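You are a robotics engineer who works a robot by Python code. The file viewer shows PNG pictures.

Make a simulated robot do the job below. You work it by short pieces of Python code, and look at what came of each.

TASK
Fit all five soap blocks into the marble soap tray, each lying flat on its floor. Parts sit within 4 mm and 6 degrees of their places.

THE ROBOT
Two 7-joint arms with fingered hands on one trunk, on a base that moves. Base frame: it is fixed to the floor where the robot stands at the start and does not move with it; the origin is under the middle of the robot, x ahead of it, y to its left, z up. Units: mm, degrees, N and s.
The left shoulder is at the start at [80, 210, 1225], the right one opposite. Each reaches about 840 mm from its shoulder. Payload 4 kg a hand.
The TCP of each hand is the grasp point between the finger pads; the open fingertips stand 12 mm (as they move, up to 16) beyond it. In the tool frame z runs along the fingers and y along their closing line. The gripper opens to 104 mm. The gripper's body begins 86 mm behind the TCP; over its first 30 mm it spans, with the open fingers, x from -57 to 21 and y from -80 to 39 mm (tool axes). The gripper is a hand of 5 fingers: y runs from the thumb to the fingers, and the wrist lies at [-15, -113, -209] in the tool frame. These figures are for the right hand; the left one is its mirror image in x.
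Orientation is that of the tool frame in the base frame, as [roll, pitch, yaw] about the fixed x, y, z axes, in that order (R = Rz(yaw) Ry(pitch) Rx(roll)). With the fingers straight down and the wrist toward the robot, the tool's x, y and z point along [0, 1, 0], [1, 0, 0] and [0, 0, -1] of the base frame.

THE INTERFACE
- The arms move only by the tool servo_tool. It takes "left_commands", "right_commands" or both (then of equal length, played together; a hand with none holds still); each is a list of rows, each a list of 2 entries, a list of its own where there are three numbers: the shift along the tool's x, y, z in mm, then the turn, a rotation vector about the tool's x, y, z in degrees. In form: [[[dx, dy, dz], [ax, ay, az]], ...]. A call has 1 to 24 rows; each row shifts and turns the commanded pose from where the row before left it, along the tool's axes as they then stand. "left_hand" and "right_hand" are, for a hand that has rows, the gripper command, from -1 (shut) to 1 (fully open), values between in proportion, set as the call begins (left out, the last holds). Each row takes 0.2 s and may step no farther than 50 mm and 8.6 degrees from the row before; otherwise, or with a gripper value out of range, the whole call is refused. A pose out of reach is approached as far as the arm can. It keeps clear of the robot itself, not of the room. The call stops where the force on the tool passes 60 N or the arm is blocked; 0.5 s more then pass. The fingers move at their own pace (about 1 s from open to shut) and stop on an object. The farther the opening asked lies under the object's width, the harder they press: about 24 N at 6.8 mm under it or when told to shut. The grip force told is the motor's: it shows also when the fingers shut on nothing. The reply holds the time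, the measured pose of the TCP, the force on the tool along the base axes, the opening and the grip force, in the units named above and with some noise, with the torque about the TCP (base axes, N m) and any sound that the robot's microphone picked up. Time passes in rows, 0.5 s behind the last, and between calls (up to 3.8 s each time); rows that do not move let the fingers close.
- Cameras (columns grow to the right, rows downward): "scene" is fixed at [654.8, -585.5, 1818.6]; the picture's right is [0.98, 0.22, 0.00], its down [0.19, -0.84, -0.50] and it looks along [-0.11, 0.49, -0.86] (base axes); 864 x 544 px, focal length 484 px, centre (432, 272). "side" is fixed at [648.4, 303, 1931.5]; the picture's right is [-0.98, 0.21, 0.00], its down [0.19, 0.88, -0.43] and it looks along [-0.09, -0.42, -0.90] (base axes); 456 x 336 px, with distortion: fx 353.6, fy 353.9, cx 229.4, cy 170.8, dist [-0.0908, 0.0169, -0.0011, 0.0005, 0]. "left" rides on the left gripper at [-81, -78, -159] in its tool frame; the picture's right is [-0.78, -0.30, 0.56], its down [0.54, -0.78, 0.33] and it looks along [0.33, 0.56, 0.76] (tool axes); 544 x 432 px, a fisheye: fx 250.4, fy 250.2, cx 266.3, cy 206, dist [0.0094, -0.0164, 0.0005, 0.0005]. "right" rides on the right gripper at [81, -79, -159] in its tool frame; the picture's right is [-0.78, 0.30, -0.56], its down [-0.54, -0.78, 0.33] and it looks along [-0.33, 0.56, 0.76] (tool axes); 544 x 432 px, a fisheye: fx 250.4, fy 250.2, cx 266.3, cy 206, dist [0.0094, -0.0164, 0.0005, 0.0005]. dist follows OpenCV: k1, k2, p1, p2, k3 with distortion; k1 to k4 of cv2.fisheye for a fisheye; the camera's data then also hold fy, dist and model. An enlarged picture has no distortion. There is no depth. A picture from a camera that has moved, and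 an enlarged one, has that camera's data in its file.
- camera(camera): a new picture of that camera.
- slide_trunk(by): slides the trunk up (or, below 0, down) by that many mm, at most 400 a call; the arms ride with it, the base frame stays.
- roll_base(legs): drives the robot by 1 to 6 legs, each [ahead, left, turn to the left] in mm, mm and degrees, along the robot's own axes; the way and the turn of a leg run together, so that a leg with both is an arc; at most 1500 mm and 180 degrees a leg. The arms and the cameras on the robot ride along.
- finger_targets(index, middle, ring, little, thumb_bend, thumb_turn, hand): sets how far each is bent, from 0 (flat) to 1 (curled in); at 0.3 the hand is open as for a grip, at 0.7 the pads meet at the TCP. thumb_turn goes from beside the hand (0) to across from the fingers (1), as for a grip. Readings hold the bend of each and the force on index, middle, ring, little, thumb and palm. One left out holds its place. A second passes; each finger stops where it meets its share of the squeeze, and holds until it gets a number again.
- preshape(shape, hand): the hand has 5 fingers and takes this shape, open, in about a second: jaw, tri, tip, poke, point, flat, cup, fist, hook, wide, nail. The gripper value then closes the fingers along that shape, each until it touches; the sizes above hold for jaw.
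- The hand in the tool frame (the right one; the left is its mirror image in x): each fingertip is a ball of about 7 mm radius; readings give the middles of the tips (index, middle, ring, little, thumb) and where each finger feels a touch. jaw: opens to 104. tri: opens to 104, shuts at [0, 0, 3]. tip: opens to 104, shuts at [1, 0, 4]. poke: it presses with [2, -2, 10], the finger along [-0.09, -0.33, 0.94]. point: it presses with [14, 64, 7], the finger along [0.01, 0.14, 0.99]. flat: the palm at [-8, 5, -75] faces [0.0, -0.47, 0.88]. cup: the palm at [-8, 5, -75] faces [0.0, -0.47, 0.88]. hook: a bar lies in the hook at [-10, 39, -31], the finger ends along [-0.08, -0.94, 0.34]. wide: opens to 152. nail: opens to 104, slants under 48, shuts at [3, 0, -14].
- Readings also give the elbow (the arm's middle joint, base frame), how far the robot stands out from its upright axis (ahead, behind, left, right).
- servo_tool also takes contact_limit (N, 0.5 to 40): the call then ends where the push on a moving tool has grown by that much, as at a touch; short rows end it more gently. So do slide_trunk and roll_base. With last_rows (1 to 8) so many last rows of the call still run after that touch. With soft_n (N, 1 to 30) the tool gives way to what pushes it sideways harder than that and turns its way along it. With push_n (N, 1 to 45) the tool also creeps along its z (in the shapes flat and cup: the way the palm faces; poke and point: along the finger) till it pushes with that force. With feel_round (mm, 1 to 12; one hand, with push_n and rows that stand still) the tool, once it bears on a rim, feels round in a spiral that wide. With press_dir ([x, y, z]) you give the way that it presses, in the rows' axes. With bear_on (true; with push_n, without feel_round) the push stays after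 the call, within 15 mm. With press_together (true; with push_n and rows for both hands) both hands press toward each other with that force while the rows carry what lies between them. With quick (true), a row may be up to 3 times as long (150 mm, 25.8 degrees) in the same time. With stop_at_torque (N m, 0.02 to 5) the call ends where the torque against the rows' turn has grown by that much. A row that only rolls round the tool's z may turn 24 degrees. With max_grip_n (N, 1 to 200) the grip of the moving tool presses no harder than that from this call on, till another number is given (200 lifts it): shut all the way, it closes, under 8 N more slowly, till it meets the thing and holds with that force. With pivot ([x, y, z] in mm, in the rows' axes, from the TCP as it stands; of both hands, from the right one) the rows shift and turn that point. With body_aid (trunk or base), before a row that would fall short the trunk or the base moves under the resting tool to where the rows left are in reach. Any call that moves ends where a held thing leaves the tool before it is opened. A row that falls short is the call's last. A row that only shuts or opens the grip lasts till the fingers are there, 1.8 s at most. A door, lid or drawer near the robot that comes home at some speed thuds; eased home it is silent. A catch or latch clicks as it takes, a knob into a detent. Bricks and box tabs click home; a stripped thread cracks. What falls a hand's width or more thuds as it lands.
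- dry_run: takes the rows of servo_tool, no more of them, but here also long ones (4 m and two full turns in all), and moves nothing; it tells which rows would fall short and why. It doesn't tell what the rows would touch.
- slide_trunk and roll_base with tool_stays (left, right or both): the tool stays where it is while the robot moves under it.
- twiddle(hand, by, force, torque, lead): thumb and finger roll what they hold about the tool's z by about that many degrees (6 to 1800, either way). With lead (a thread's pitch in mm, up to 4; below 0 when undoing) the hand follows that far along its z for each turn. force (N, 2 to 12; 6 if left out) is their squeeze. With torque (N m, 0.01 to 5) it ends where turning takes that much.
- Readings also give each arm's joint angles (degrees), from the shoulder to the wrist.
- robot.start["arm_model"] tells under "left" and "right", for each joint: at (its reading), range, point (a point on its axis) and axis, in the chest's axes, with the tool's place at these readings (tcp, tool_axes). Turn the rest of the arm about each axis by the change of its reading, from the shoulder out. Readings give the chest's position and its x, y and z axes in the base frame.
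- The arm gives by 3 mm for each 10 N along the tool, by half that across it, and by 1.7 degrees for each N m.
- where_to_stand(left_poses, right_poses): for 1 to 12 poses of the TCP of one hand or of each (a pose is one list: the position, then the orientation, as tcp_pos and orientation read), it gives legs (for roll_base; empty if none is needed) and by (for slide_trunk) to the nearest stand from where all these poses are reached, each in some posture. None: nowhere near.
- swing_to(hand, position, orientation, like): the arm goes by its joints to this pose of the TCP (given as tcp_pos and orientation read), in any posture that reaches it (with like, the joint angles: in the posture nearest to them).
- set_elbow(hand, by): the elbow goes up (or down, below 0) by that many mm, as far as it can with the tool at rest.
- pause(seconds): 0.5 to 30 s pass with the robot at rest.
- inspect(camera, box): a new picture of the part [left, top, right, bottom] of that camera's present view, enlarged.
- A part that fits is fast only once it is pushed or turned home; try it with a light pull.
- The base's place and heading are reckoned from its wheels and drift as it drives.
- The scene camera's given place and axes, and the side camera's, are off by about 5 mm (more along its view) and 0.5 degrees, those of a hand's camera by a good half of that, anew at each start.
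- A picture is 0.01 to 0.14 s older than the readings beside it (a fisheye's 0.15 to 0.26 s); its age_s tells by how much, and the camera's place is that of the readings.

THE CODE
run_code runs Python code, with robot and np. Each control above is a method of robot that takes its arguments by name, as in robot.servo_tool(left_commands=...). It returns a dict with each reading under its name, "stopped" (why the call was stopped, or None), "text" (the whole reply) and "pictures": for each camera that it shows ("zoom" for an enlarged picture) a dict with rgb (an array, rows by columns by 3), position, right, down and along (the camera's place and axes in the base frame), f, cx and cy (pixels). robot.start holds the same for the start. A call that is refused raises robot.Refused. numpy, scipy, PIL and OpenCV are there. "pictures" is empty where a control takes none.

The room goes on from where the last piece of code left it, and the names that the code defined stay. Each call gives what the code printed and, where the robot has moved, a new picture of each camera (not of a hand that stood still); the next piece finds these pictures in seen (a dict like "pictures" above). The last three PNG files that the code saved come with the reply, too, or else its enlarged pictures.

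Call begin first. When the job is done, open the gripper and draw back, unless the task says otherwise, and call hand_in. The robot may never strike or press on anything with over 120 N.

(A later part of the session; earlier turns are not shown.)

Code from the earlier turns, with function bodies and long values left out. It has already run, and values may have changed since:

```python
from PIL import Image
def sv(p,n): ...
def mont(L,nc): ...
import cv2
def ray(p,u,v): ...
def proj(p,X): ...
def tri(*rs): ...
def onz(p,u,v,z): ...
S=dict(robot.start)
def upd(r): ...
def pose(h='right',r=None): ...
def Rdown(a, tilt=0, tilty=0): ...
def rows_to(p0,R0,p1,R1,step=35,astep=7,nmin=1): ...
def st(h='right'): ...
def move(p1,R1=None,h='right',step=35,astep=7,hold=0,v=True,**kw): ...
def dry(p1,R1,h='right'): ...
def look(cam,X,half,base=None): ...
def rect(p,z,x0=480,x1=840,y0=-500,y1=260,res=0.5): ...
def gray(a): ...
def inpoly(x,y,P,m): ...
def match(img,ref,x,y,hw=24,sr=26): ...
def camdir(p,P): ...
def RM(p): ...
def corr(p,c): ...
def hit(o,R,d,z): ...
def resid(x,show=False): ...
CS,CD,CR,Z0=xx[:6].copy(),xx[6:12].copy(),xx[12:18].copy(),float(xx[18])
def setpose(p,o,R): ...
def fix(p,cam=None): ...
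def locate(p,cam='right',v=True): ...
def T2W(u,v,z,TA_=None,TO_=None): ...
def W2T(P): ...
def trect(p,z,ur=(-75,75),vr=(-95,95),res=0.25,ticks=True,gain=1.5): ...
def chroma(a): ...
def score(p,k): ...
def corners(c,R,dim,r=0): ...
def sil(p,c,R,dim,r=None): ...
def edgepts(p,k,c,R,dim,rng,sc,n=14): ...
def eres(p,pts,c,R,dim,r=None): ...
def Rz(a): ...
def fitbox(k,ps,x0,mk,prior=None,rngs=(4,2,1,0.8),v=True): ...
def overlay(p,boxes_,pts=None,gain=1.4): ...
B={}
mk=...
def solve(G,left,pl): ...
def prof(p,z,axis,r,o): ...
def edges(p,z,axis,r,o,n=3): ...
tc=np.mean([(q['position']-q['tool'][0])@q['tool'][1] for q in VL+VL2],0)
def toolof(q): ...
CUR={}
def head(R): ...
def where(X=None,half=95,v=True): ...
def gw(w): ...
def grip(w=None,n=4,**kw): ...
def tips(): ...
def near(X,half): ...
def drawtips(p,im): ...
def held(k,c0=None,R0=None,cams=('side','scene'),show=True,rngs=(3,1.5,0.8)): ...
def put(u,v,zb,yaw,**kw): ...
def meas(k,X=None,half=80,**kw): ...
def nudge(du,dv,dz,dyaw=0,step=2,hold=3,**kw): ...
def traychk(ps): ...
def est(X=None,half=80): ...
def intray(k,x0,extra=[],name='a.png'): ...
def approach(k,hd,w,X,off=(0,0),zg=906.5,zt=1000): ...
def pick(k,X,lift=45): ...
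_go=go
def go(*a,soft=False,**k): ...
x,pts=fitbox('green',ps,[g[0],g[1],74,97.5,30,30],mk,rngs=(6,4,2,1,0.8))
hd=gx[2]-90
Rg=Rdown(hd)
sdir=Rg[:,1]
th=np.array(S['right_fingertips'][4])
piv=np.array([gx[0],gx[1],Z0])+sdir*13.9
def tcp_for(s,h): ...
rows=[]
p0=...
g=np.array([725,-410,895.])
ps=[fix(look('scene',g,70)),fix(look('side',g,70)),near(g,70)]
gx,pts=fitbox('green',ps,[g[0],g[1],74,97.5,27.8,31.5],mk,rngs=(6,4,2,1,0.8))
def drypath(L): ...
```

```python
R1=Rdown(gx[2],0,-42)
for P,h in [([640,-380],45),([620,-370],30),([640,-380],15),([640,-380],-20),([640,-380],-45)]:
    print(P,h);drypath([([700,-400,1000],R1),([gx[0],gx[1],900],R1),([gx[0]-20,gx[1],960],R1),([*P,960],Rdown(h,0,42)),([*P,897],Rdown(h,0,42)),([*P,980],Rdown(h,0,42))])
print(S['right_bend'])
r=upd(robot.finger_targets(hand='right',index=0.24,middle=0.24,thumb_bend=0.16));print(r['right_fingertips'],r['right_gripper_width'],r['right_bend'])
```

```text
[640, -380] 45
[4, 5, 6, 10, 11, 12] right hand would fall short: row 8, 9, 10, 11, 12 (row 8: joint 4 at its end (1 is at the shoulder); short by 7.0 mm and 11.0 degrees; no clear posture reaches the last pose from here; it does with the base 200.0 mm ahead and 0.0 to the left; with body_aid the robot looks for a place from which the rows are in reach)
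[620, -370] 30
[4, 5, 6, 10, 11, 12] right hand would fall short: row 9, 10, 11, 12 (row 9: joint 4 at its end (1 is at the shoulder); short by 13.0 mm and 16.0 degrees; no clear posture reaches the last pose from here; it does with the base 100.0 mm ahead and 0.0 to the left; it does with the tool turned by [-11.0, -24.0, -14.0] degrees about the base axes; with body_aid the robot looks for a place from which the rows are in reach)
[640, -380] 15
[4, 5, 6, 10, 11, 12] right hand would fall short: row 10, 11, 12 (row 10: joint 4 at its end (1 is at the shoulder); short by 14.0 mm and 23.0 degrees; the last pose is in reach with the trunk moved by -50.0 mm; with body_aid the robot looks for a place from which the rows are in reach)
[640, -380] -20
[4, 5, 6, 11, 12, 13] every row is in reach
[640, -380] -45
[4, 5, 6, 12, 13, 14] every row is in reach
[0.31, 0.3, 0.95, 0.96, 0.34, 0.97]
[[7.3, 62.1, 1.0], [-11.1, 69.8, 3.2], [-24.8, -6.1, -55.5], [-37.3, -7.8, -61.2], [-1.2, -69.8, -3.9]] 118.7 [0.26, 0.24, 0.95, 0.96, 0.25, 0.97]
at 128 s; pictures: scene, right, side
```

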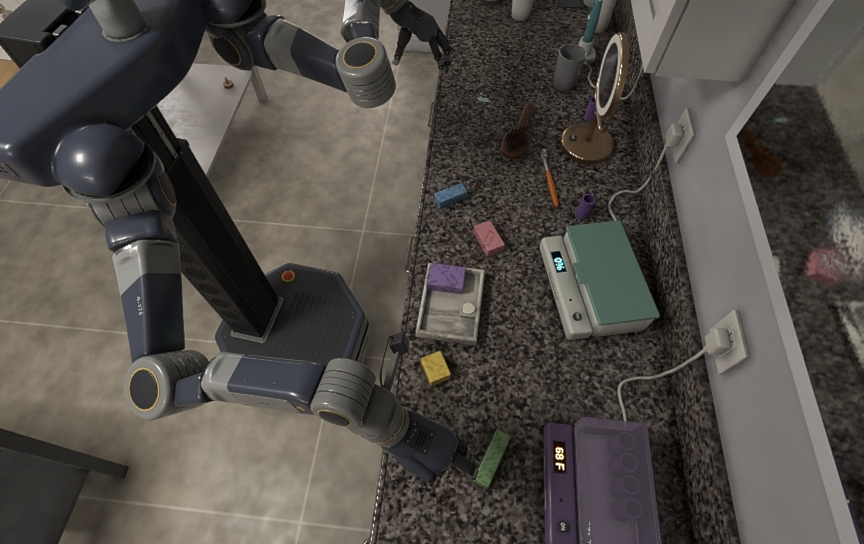

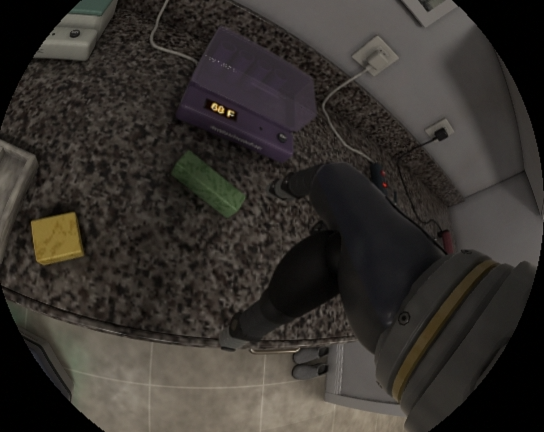

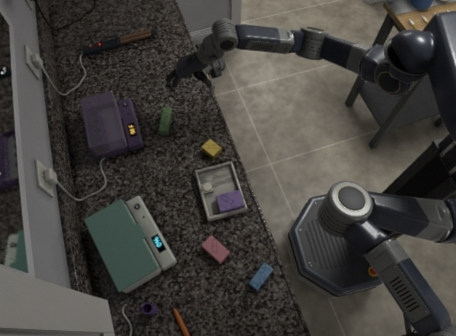

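```python
gc=np.array([gx[0],gx[1],Z0+15.7]);Pg=gc-7*R1[:,2]+R1[:,1]*1.5
go([690,-400,1010],R1,astep=6)
go(Pg+[0,0,45],step=15,hold=3)
where([680,-380,Z0],70);print(Pg,(tips()-gc)@Rz(gx[2]),S['right_elbow'])
def show3(box,X,half=70,cams=('side','scene')):
    ps=[near(X,half)]+[fix(look(c,X,half)) for c in cams]
    Image.fromarray(np.hstack([cv2.resize(i,(int(i.shape[1]*480/i.shape[0]),480)) for i in [drawtips(p,overlay(p,box,gain=1.8)) for p in ps]])).save('a.png')
show3([mk(gx)],gc+[0,0,20],80)
```

```text
right t 131.3 p [ 692.7 -402.2 1008.8] o [-179.9, 41.7, 164.4] F [0.2, 1.0, -0.9] w 121.6 g 0.0 stop None
right t 133.0 p [ 723.5 -409.   945.8] o [-180.0, 41.7, 164.4] F [0.0, -0.6, 0.5] w 121.6 g 0.0 stop None
locate 122 res 0.019 shift [0.3 1.2 0.1]
TCP [ 723.1 -408.9  945.9] head 74.31 z axis [36.72, -10.39] read [ 723.5 -409.   945.8]
[ 720.5 -406.8  900.6] [[ 66.4   7.   45.4]
 [ 70.   -8.7  55.4]
 [-69.6   3.2  54.3]] [275.6, -399.2, 1105.0]
at 133 s; pictures: scene, right, side, a.png
```

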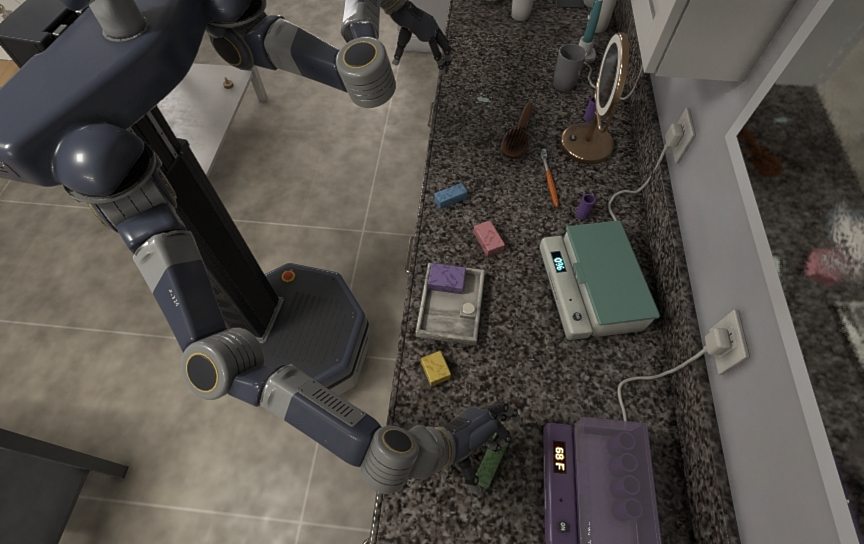

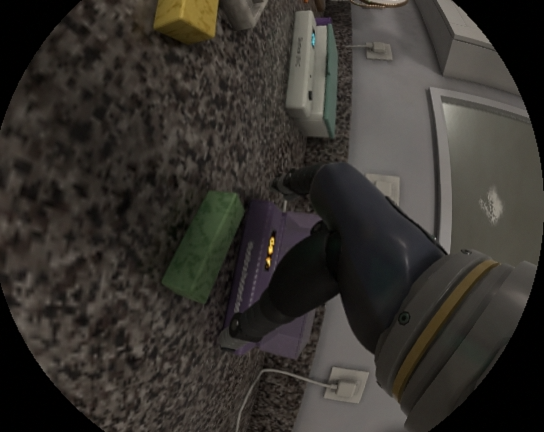

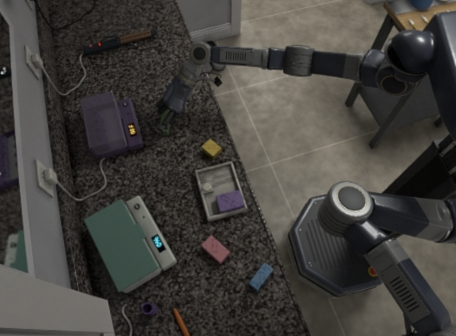

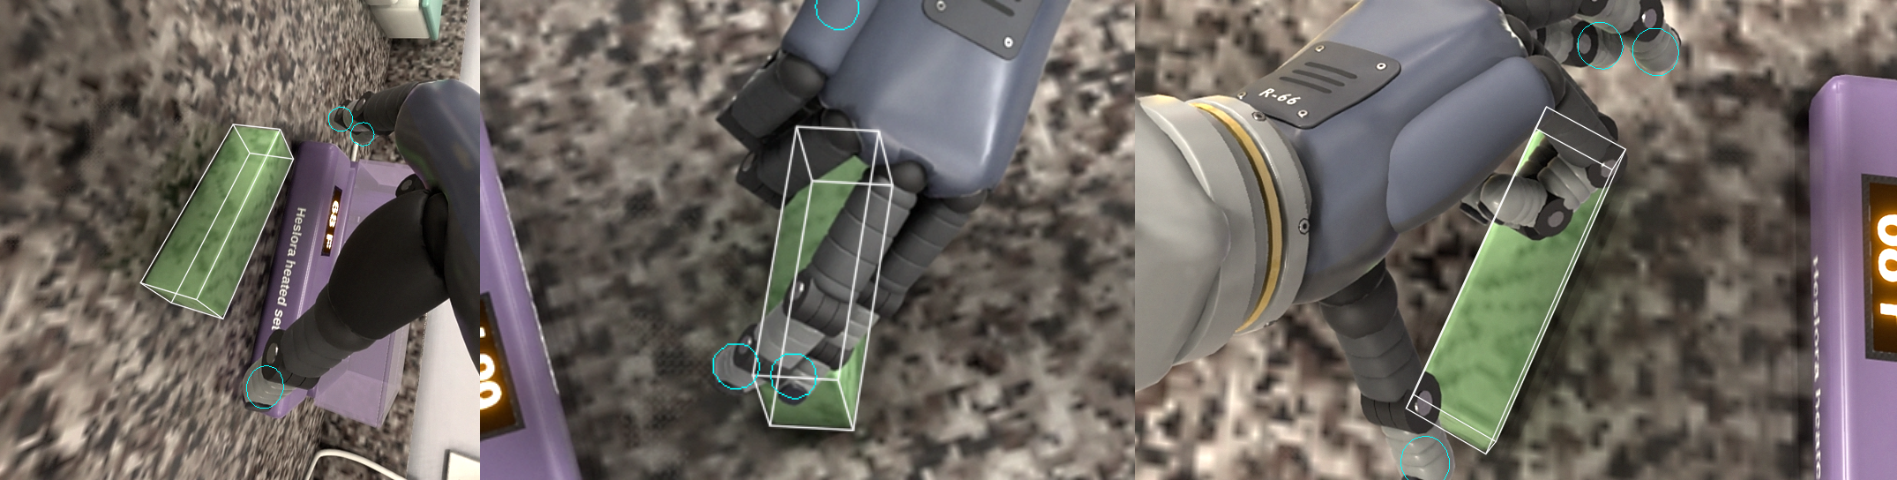

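```python
go(Pg,R1,step=6,contact_limit=5,hold=3)
where([680,-380,Z0],70);print((tips()-gc)@Rz(gx[2]))
grip(None,n=7,max_grip_n=12);print(S['right_touch'],(tips()-gc)@Rz(gx[2]))
go(CUR['p']+[0,0,12],step=4,hold=3)
where([680,-380,Z0],70)
show3([(gc+[0,0,12],Rz(gx[2]),gx[3:6])],gc+[0,0,12],70)
```

```text
right t 135.7 p [ 719.1 -407.4  900. ] o [179.9, 41.7, 164.3] F [-0.4, 0.1, -0.2] w 121.6 g 0.1 stop None
locate 91 res 0.03 shift [0.3 0.  0.2]
TCP [ 720.1 -407.5  899.8] head 74.29 z axis [36.68, -10.38] read [ 719.1 -407.4  900. ]
[[ 66.9  10.3  -0.6]
 [ 70.5  -5.5   9.3]
 [-69.1   6.5   8.2]]
right t 137.8 p [ 719.1 -407.4  900.1] o [-180.0, 41.7, 164.4] F [0.5, 1.0, 0.4] w 40.4 g 11.8 stop None
[[8.1, 26.6, 2.8], [-9.5, 24.9, 2.1]] [0.6, -17.2, -0.3] [0.0, 0.3, 0.0, 0.0, 0.1, 0.0]
[[9.5, 12.4, 4.1], [-9.3, 13.6, 4.0], None, None, [0.2, -18.3, 3.0]] [[ 27.3   9.1  -3.1]
 [ 25.6  -3.6   9.1]
 [-16.5   5.5   4.2]]
!! resync ht joints allow a turn about the tool's z of: [60.0, -30.0]
trunk travel left (down, up): [-600.0, 240.0]
robot x, y, heading: [0.2, 0.3, -0.4]
stands out: [742.0, 270.0, 457.0, 541.0]
chest position: [4.9, -0.4, 1225.4]
chest axes: [[1.0, 0.0, -0.003], [0.0, 1.0, 0.0006], [0.003, -0.0006, 1.0]]
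stopped in row 5 (right hand): the held thing left the tool; the commanded pose is now the measured one
right t 139.1 p [ 719.  -407.1  912.2] o [-180.0, 41.7, 164.4] F [-0.6, 0.5, 0.7] w 15.7 g 6.5 stop stopped in row 5 (right hand): the held thing left the tool; the commanded pose is now the measured one
Traceback (most recent call last):
  File "code32", line 4, in <module>
    go(CUR['p']+[0,0,12],step=4,hold=3)
    ~~^^^^^^^^^^^^^^^^^^^^^^^^^^^^^^^^^
  File "code27", line 4, in go
    if r['stopped'] and not (soft and 'changed by as much' in r['stopped']): raise RuntimeError(r['stopped'])
                                                                             ^^^^^^^^^^^^^^^^^^^^^^^^^^^^^^^^
RuntimeError: stopped in row 5 (right hand): the held thing left the tool; the commanded pose is now the measured one
at 139 s; pictures: scene, right, side, 295_zoom.png
```

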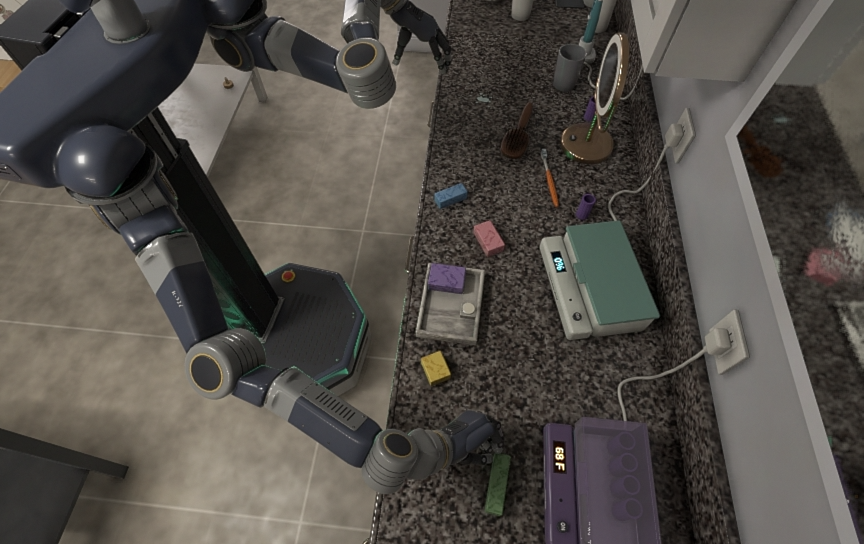

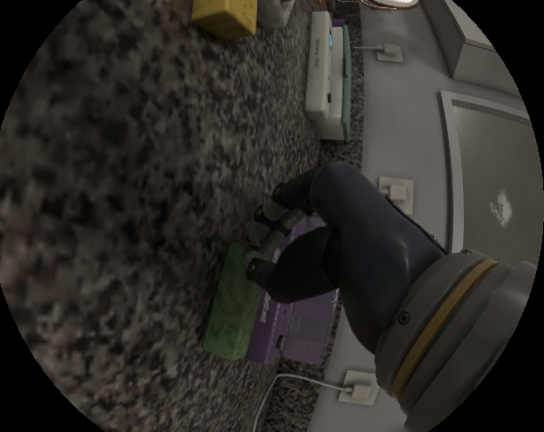

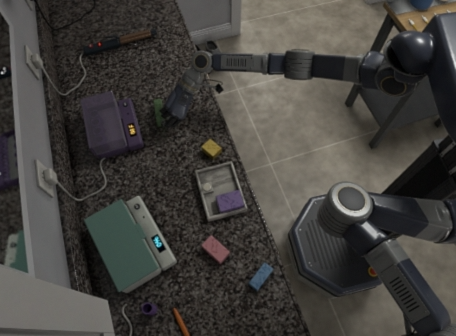

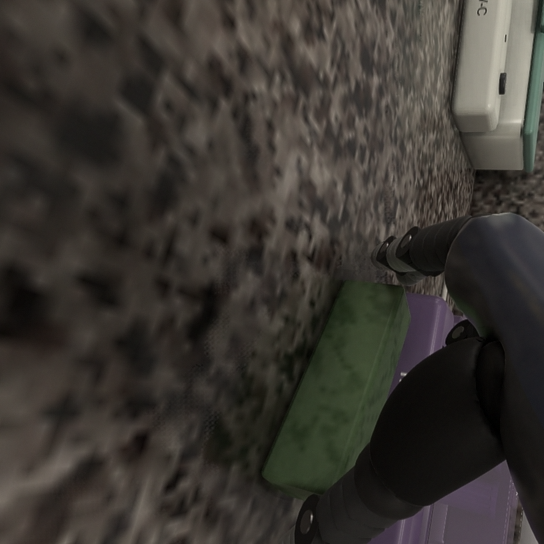

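```python
go(CUR['p']+[-15,10,60],step=12)
go([620,-440,1010],Rdown(-10),right_hand=gw(48),hold=4,astep=6)
where([680,-370,Z0],90)
sc=robot.camera(camera='scene')['pictures']['scene']
g=onz(fix(sc,'scene'),498,485,911);g[2]=895;print(g)
ps=[fix(look('scene',g,70)),fix(look('side',g,70)),near(g,70)]
gx,pts=fitbox('green',ps,[g[0],g[1],90,97.5,27.8,31.5],mk,rngs=(8,6,4,2,1,0.8))
Image.fromarray(np.hstack([cv2.resize(i,(int(i.shape[1]*480/i.shape[0]),480)) for i in [overlay(p,[mk(gx)],q) for p,q in zip(ps,pts)]])).save('a.png')
print(onz(fix(sc,'scene'),544,490,905),onz(fix(sc,'scene'),544,530,905))
```

```text
!! resync  joints allow a turn about the tool's z of: [60.0, -30.0]
trunk travel left (down, up): [-600.0, 240.0]
robot x, y, heading: [0.2, 0.3, -0.4]
stands out: [738.0, 270.0, 457.0, 541.0]
chest position: [5.3, -0.6, 1225.4]
chest axes: [[1.0, 0.0, -0.0034], [0.0, 1.0, 0.0007], [0.0034, -0.0007, 1.0]]
stopped in row 2 (right hand): the held thing left the tool; the commanded pose is now the measured one
right t 140.0 p [ 716.8 -405.   916. ] o [179.9, 41.7, 164.3] F [-0.2, 0.2, 0.1] w 9.1 g 10.6 stop stopped in row 2 (right hand): the held thing left the tool; the commanded pose is now the measured one
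Traceback (most recent call last):
  File "code33", line 1, in <module>
    go(CUR['p']+[-15,10,60],step=12)
    ~~^^^^^^^^^^^^^^^^^^^^^^^^^^^^^^
  File "code27", line 4, in go
    if r['stopped'] and not (soft and 'changed by as much' in r['stopped']): raise RuntimeError(r['stopped'])
                                                                             ^^^^^^^^^^^^^^^^^^^^^^^^^^^^^^^^
RuntimeError: stopped in row 2 (right hand): the held thing left the tool; the commanded pose is now the measured one
at 140 s; pictures: scene, right, side
```

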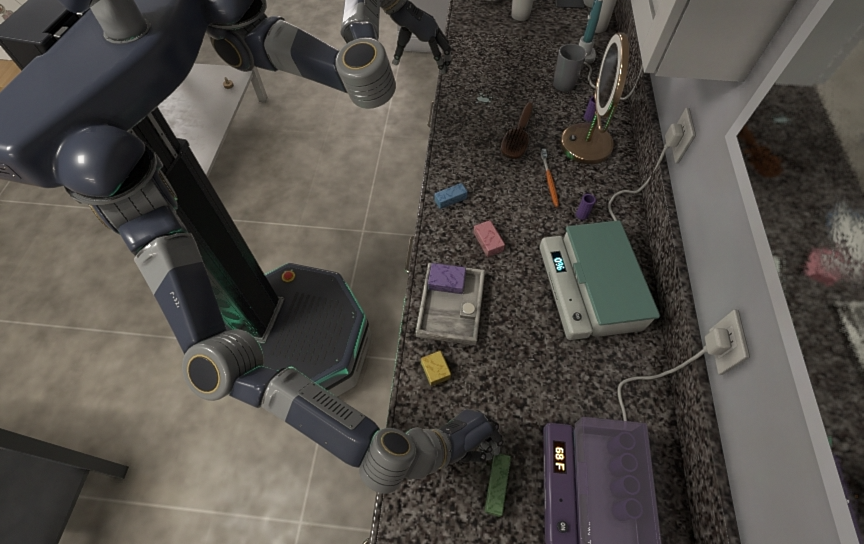

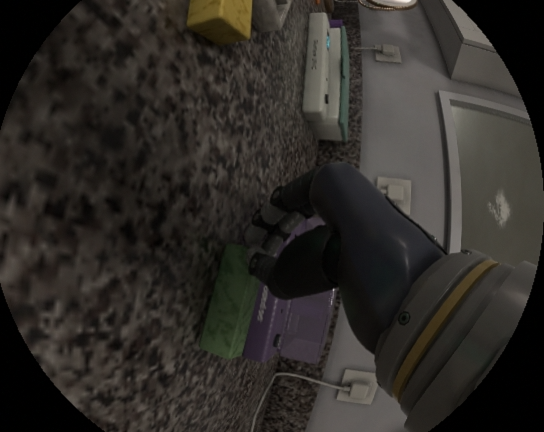

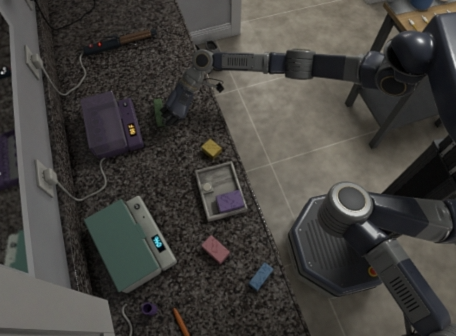

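```python
go(CUR['p']+[-15,10,60],step=12,right_hand=gw(14))
go([620,-440,1010],Rdown(-10),right_hand=gw(48),hold=4,astep=6)
where([680,-370,Z0],90)
sc=robot.camera(camera='scene')['pictures']['scene']
g=onz(fix(sc,'scene'),498,485,911);g[2]=895;print(g)
ps=[fix(look('scene',g,70)),fix(look('side',g,70)),near(g,70)]
gx,pts=fitbox('green',ps,[g[0],g[1],90,97.5,27.8,31.5],mk,rngs=(8,6,4,2,1,0.8))
Image.fromarray(np.hstack([cv2.resize(i,(int(i.shape[1]*480/i.shape[0]),480)) for i in [overlay(p,[mk(gx)],q) for p,q in zip(ps,pts)]])).save('a.png')
print(onz(fix(sc,'scene'),544,490,905),onz(fix(sc,'scene'),544,530,905))
```

```text
right t 142.1 p [ 700.7 -396.5  977.5] o [-180.0, 41.7, 164.4] F [-0.4, 0.7, -0.4] w 13.0 g 0.0 stop None
right t 146.2 p [ 620.1 -440.9 1011.5] o [-180.0, 0.1, 79.9] F [0.0, 0.3, 0.1] w 46.9 g 0.0 stop None
locate 114 res 0.01 shift [ 0.5  1.  -0. ]
TCP [ 619.9 -439.8 1011. ] head -10.17 z axis [-0.03, -0.06] read [ 620.1 -440.9 1011.5]
[ 740.4 -452.9  895. ]
green [741.06, -449.61, 89.39, 97.6, 27.78, 31.35] n [112, 112, 93] mad [0.06, 0.09, 0.03]
[ 820.1 -442.4  905. ] [ 826.5 -503.8  905. ]
at 146 s; pictures: scene, right, side, a.png
```

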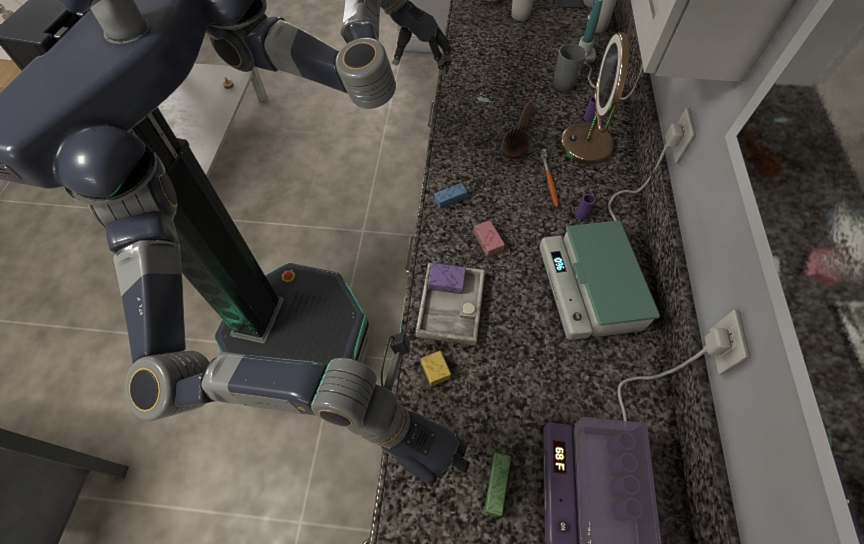

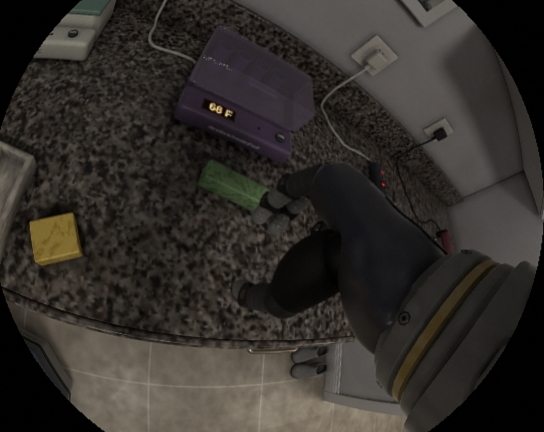

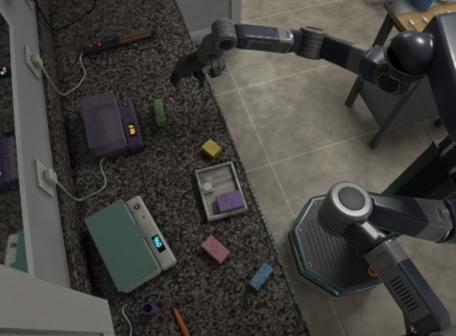

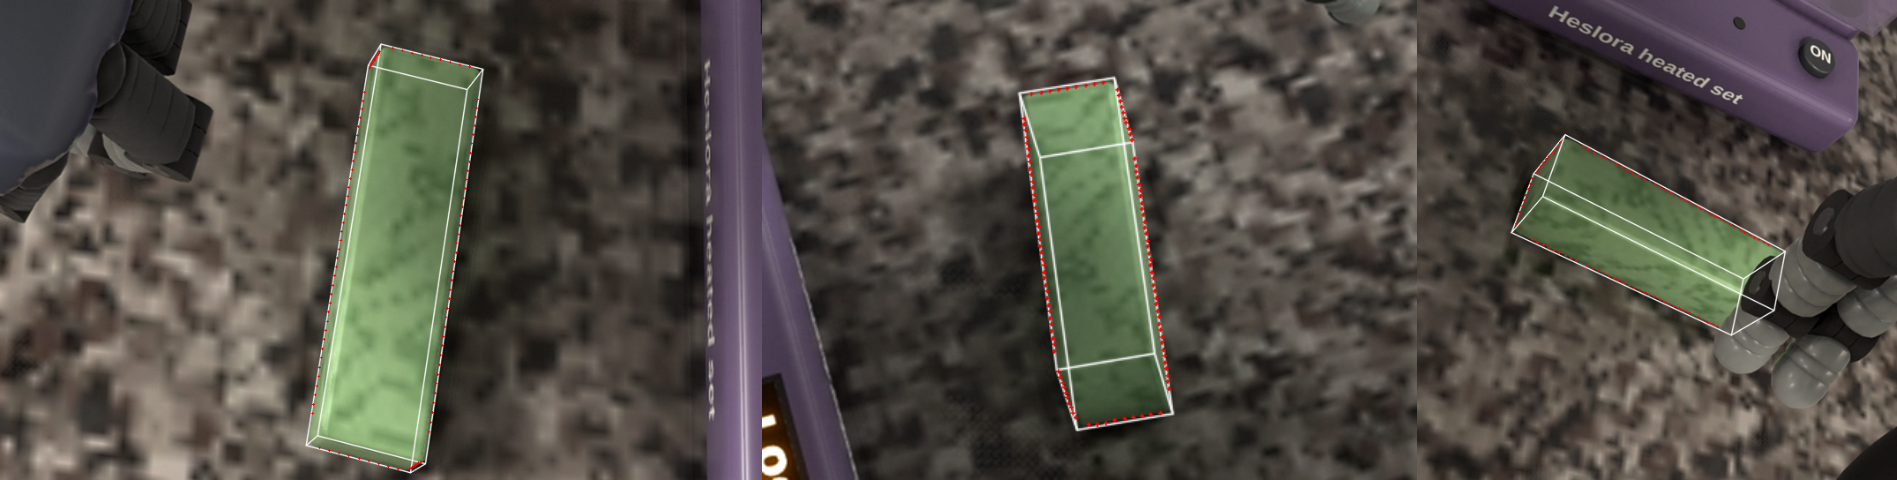

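```python
B['green']=gx.copy()
drypath([([gx[0],gx[1],1000],Rdown(gx[2]-90)),([gx[0],gx[1],903],Rdown(gx[2]-90))])
drypath([([gx[0],gx[1],960],Rdown(gx[2]-90)),([gx[0],gx[1],903],Rdown(gx[2]-90))])
```

```text
[2, 3] right hand would fall short: row 3 (row 3: joint 4 at its end (1 is at the shoulder); short by 61.0 mm and 0.0 degrees; the last pose is in reach with the trunk moved by -100.0 mm; with body_aid the robot looks for a place from which the rows are in reach)
[2, 3] right hand would fall short: row 2, 3 (row 2: joint 4 at its end (1 is at the shoulder); short by 4.0 mm and 0.0 degrees; the last pose is in reach with the trunk moved by -100.0 mm; with body_aid the robot looks for a place from which the rows are in reach)
at 146 s; pictures: scene, side
```

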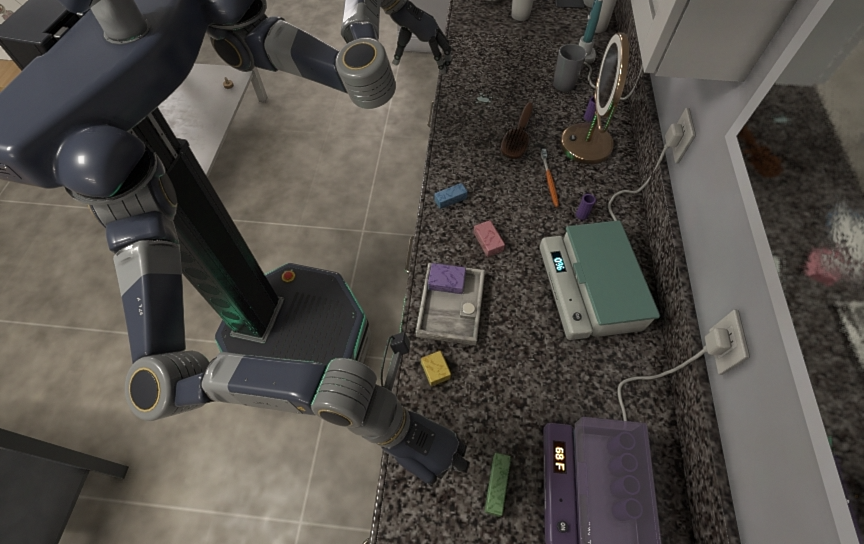

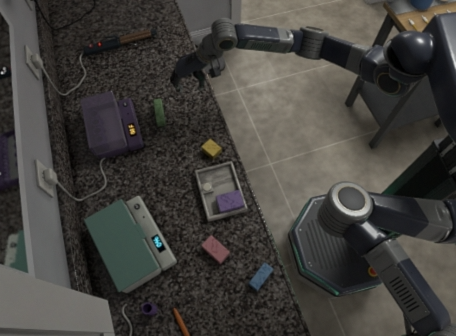

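```python
go([620,-440,1100],step=25)
r=upd(robot.slide_trunk(by=-100));st();st('left');print(S['left_elbow'],S['right_elbow'])
where([680,-370,Z0],90)
drypath([([gx[0],gx[1],980],Rdown(gx[2]-90)),([gx[0],gx[1],903],Rdown(gx[2]-90))])
approach('green',gx[2]-90,44,[690,-370,Z0],zg=903,zt=980)
```

```text
right t 147.5 p [ 619.4 -441.9 1103.8] o [-180.0, 0.1, 80.0] F [-1.2, 0.7, 0.4] w 46.9 g 0.0 stop None
right t 149.4 p [ 619.5 -440.6 1004.6] o [179.9, 0.1, 80.0] F [-1.5, -1.0, -0.9] w 46.9 g 0.1 stop None
left t 149.4 p [400.4 394.6 979.6] o [180.0, -0.1, 89.9] F [-0.6, -0.3, 0.5] w 103.6 g 0.2 stop None
[368.3, 123.7, 1152.7] [240.7, -457.0, 1070.8]
locate 114 res 0.01 shift [ 0.6 -0.8 -0.9]
TCP [ 620.3 -440.5 1003.4] head -10.1 z axis [0.03, -0.09] read [ 619.5 -440.6 1004.6]
[2, 3] right hand would fall short: row 2 (row 2: joint 4 at its end (1 is at the shoulder); short by 6.0 mm and 0.0 degrees; no clear posture reaches the last pose from here; it does with the base 100.0 mm ahead and 0.0 to the left; it does with the tool turned by [-11.0, -10.0, 0.0] degrees about the base axes; with body_aid the robot looks for a place from which the rows are in reach)
every row is in reach
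right t 151.4 p [ 737.5 -447.4  978.8] o [180.0, 0.1, 89.3] F [0.9, -0.7, -0.1] w 44.1 g 0.2 stop None
right t 152.6 p [ 739.9 -449.2  933.1] o [180.0, 0.1, 89.3] F [-0.5, 0.6, 0.7] w 44.1 g 0.0 stop None
locate 100 res 0.02 shift [-0.5  0.1 -0.2]
TCP [ 740.  -448.4  933.7] head -0.67 z axis [0.11, -0.09] read [ 739.9 -449.2  933.1]
!! resync e arm can: row 4 (row 4: joint 4 at its end (1 is at the shoulder); short by 6.0 mm and 0.0 degrees)
right joints allow a turn about the tool's z of: [50.0, 0.0]
trunk travel left (down, up): [-500.0, 340.0]
robot x, y, heading: [0.2, 0.3, -0.4]
stands out: [805.0, 270.0, 457.0, 513.0]
chest position: [4.3, -0.8, 1128.1]
chest axes: [[1.0, 0.0, -0.0033], [0.0, 1.0, 0.0007], [0.0033, -0.0007, 1.0]]
right t 154.0 p [ 740.5 -450.2  918.2] o [180.0, 0.1, 89.3] F [0.0, 0.9, 0.6] w 44.1 g 0.0 stop None
locate 97 res 0.021 shift [-0.6  0.7  0.2]
TCP [ 740.3 -449.5  918.9] head -0.66 z axis [0.07, -0.09] read [ 740.5 -450.2  918.2]
[[ 769.3 -440.3  914.8]
 [ 769.8 -457.4  914.3]
 [ 709.5 -450.4  915.4]] want [ 741.1 -449.6    0. ]
at 154 s; pictures: scene, right, left, side, a.png
```

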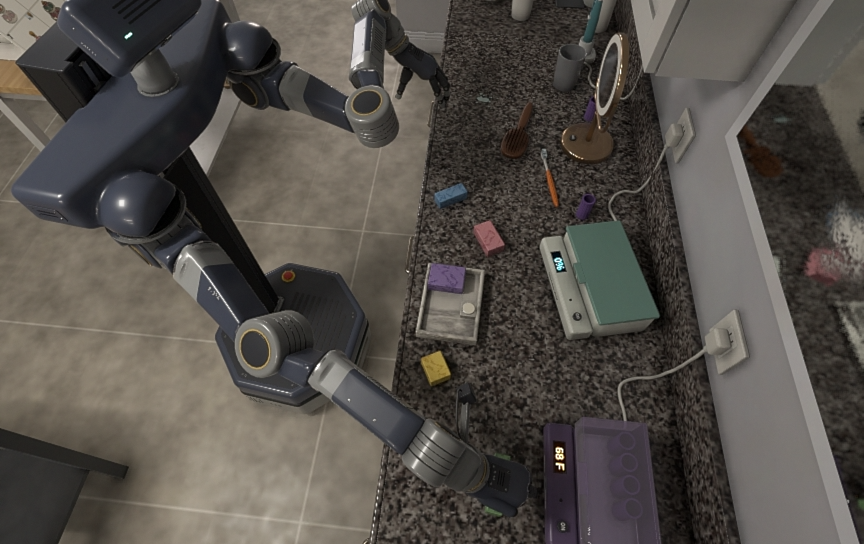

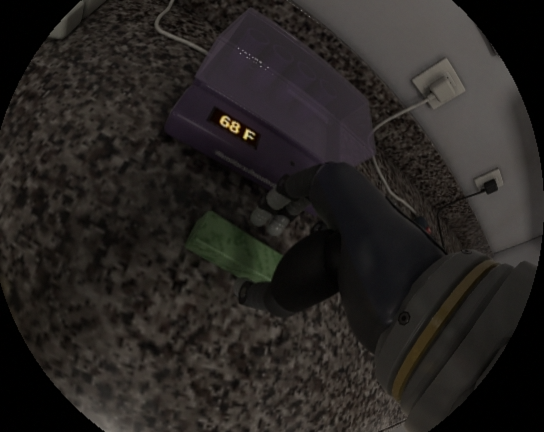

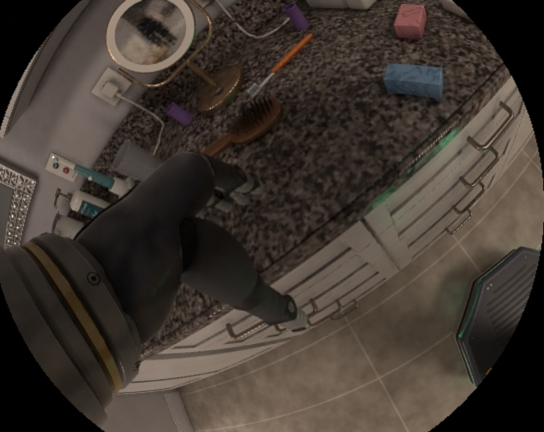

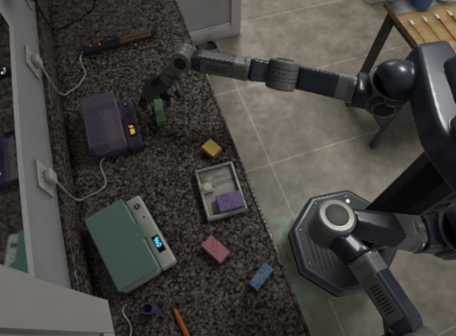

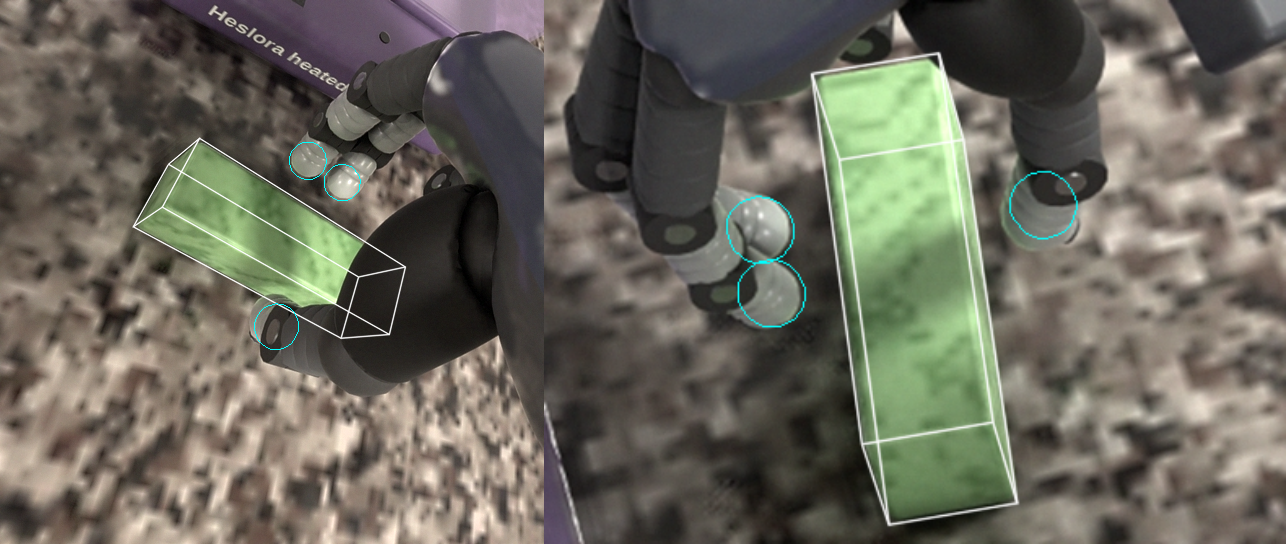

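```python
r=upd(robot.slide_trunk(by=-16,contact_limit=6));st()
where([690,-370,Z0],70);print(tips())
grip(None,n=6,max_grip_n=10);print(S['right_touch'])
where([690,-370,Z0],70)
show3([mk(gx)],[gx[0],gx[1],897],65)
```

```text
right t 155.6 p [ 740.2 -450.6  902.3] o [180.0, 0.1, 89.3] F [-0.1, 0.0, 0.0] w 44.1 g 0.1 stop None
locate 95 res 0.02 shift [-0.5 -0.2 -0.4]
TCP [ 739.5 -449.6  902.1] head -0.67 z axis [-0.04, -0.11] read [ 740.2 -450.6  902.3]
[[ 768.5 -440.4  898. ]
 [ 769.  -457.5  897.5]
 [ 708.7 -450.5  898.8]]
right t 158.0 p [ 741.  -449.6  902.5] o [180.0, 0.1, 89.3] F [0.7, 0.2, 0.4] w 22.0 g 9.7 stop None
[[8.5, 16.0, 4.1], [-9.4, 17.5, 3.0]] [0.0, -21.3, 2.8] [6.3, 4.0, 0.0, 0.0, 10.3, 0.1]
[[8.9, 11.9, 3.8], [-8.7, 12.0, 3.1], None, None, [0.5, -16.2, 3.4]]
locate 95 res 0.021 shift [ 1.2 -1.8  0.3]
TCP [ 740.  -449.8  902.4] head -0.7 z axis [-0.0, -0.08] read [ 741.  -449.6  902.5]
at 158 s; pictures: scene, right, left, side, a.png
```

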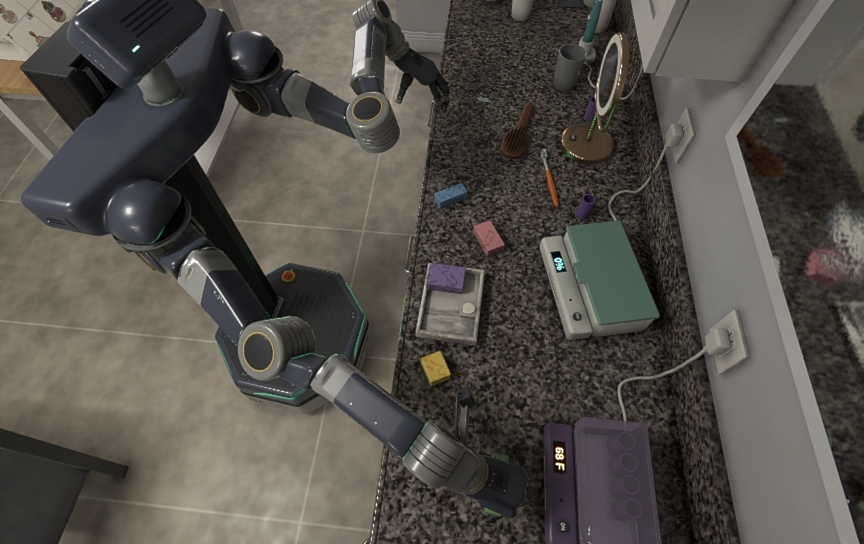

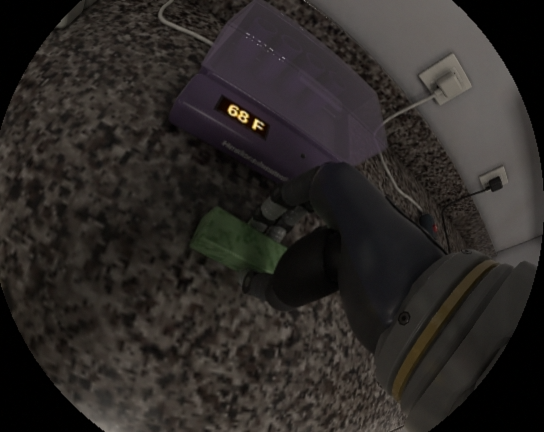

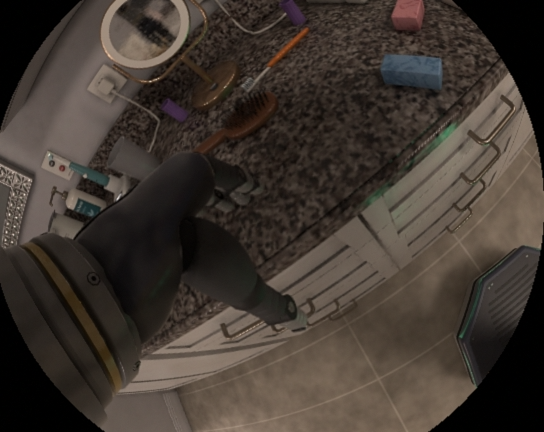

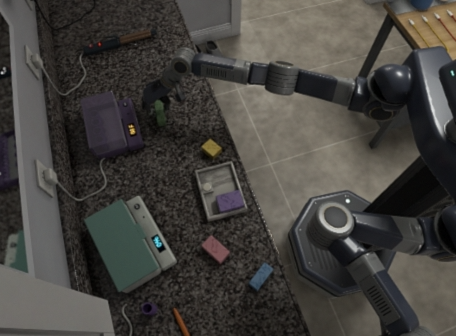

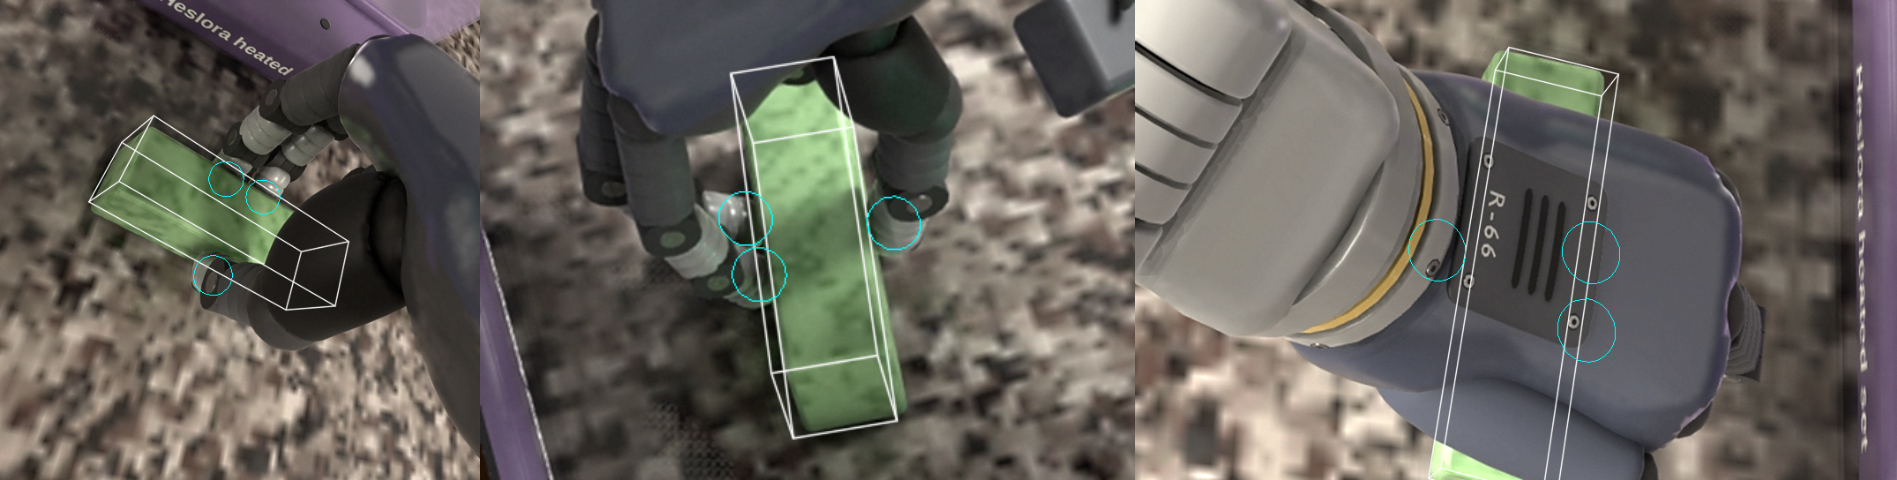

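```python
r=upd(robot.slide_trunk(by=16));st();assert not r['stopped']
where([690,-370,Z0],70,v=False)
go([665,-375,922],Rdown(-8),step=12)
r=upd(robot.slide_trunk(by=100,tool_stays='right'));st();assert not r['stopped']
where([690,-320,Z0],70)
go([665,-375,901.5],Rdown(-8),step=2,contact_limit=3,soft=True)
grip(44,n=4)
go(CUR['p']+[0,0,50],step=12)
go([620,-440,1010],Rdown(-10),right_hand=gw(70),hold=4)
where([680,-370,Z0],90)
def fitgreen(g,yaw,w,h):
    g=np.array([g[0],g[1],895.]);ps=[fix(look('scene',g,70)),fix(look('side',g,70)),near(g,70)]
    gx,pts=fitbox('green',ps,[g[0],g[1],yaw,97.5,w,h],mk,rngs=(8,6,4,2,1,0.8))
    Image.fromarray(np.hstack([cv2.resize(i,(int(i.shape[1]*480/i.shape[0]),480)) for i in [overlay(p,[mk(gx)],q) for p,q in zip(ps,pts)]])).save('a.png');return gx
gx=fitgreen([663,-375],83,27.8,31.5)
```

```text
right t 158.9 p [ 741.4 -451.2  918.4] o [180.0, 0.1, 89.3] F [0.7, -0.2, -0.8] w 22.0 g 9.2 stop None
right t 161.4 p [ 664.2 -374.6  922.5] o [179.7, 0.2, 82.1] F [-0.1, 0.5, -0.8] w 22.3 g 10.0 stop None
right t 163.5 p [ 662.7 -374.9  920. ] o [179.8, 0.2, 82.1] F [0.1, -0.8, -0.7] w 22.3 g 10.0 stop None
locate 50 res 0.026 shift [-0.3 -0.5  1.2]
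TCP [ 664.  -373.5  921.8] head -7.9 z axis [0.2, -0.15] read [ 662.7 -374.9  920. ]
right t 166.3 p [ 665.7 -374.7  901.9] o [180.0, -0.4, 82.1] F [-0.2, 0.1, 1.3] w 21.5 g 9.4 stop None
right t 168.3 p [ 665.6 -374.7  901.5] o [179.9, -0.4, 82.0] F [-0.3, 0.6, -0.3] w 43.7 g 0.1 stop None
[[9.4, 29.6, 3.6], [-8.9, 28.5, 4.1]] [0.2, -29.2, 2.8] [0.0, 0.0, 0.0, 0.1, 0.1, 0.0]
right t 170.0 p [ 663.8 -374.9  952.3] o [-180.0, -0.3, 82.1] F [0.4, 0.0, -0.5] w 43.7 g 0.1 stop None
right t 171.4 p [ 617.5 -442.6 1009.3] o [-179.9, -0.3, 80.2] F [0.7, 0.2, -0.2] w 70.8 g 0.1 stop None
locate 78 res 0.013 shift [0.6 0.4 0.2]
TCP [ 617.8 -441.2 1008.9] head -9.86 z axis [-0.04, 0.36] read [ 617.5 -442.6 1009.3]
green [664.15, -375.15, 84.54, 97.52, 27.81, 31.61] n [64, 114, 114] mad [0.07, 0.18, 0.09]
at 171 s; pictures: scene, right, left, side, a.png
```

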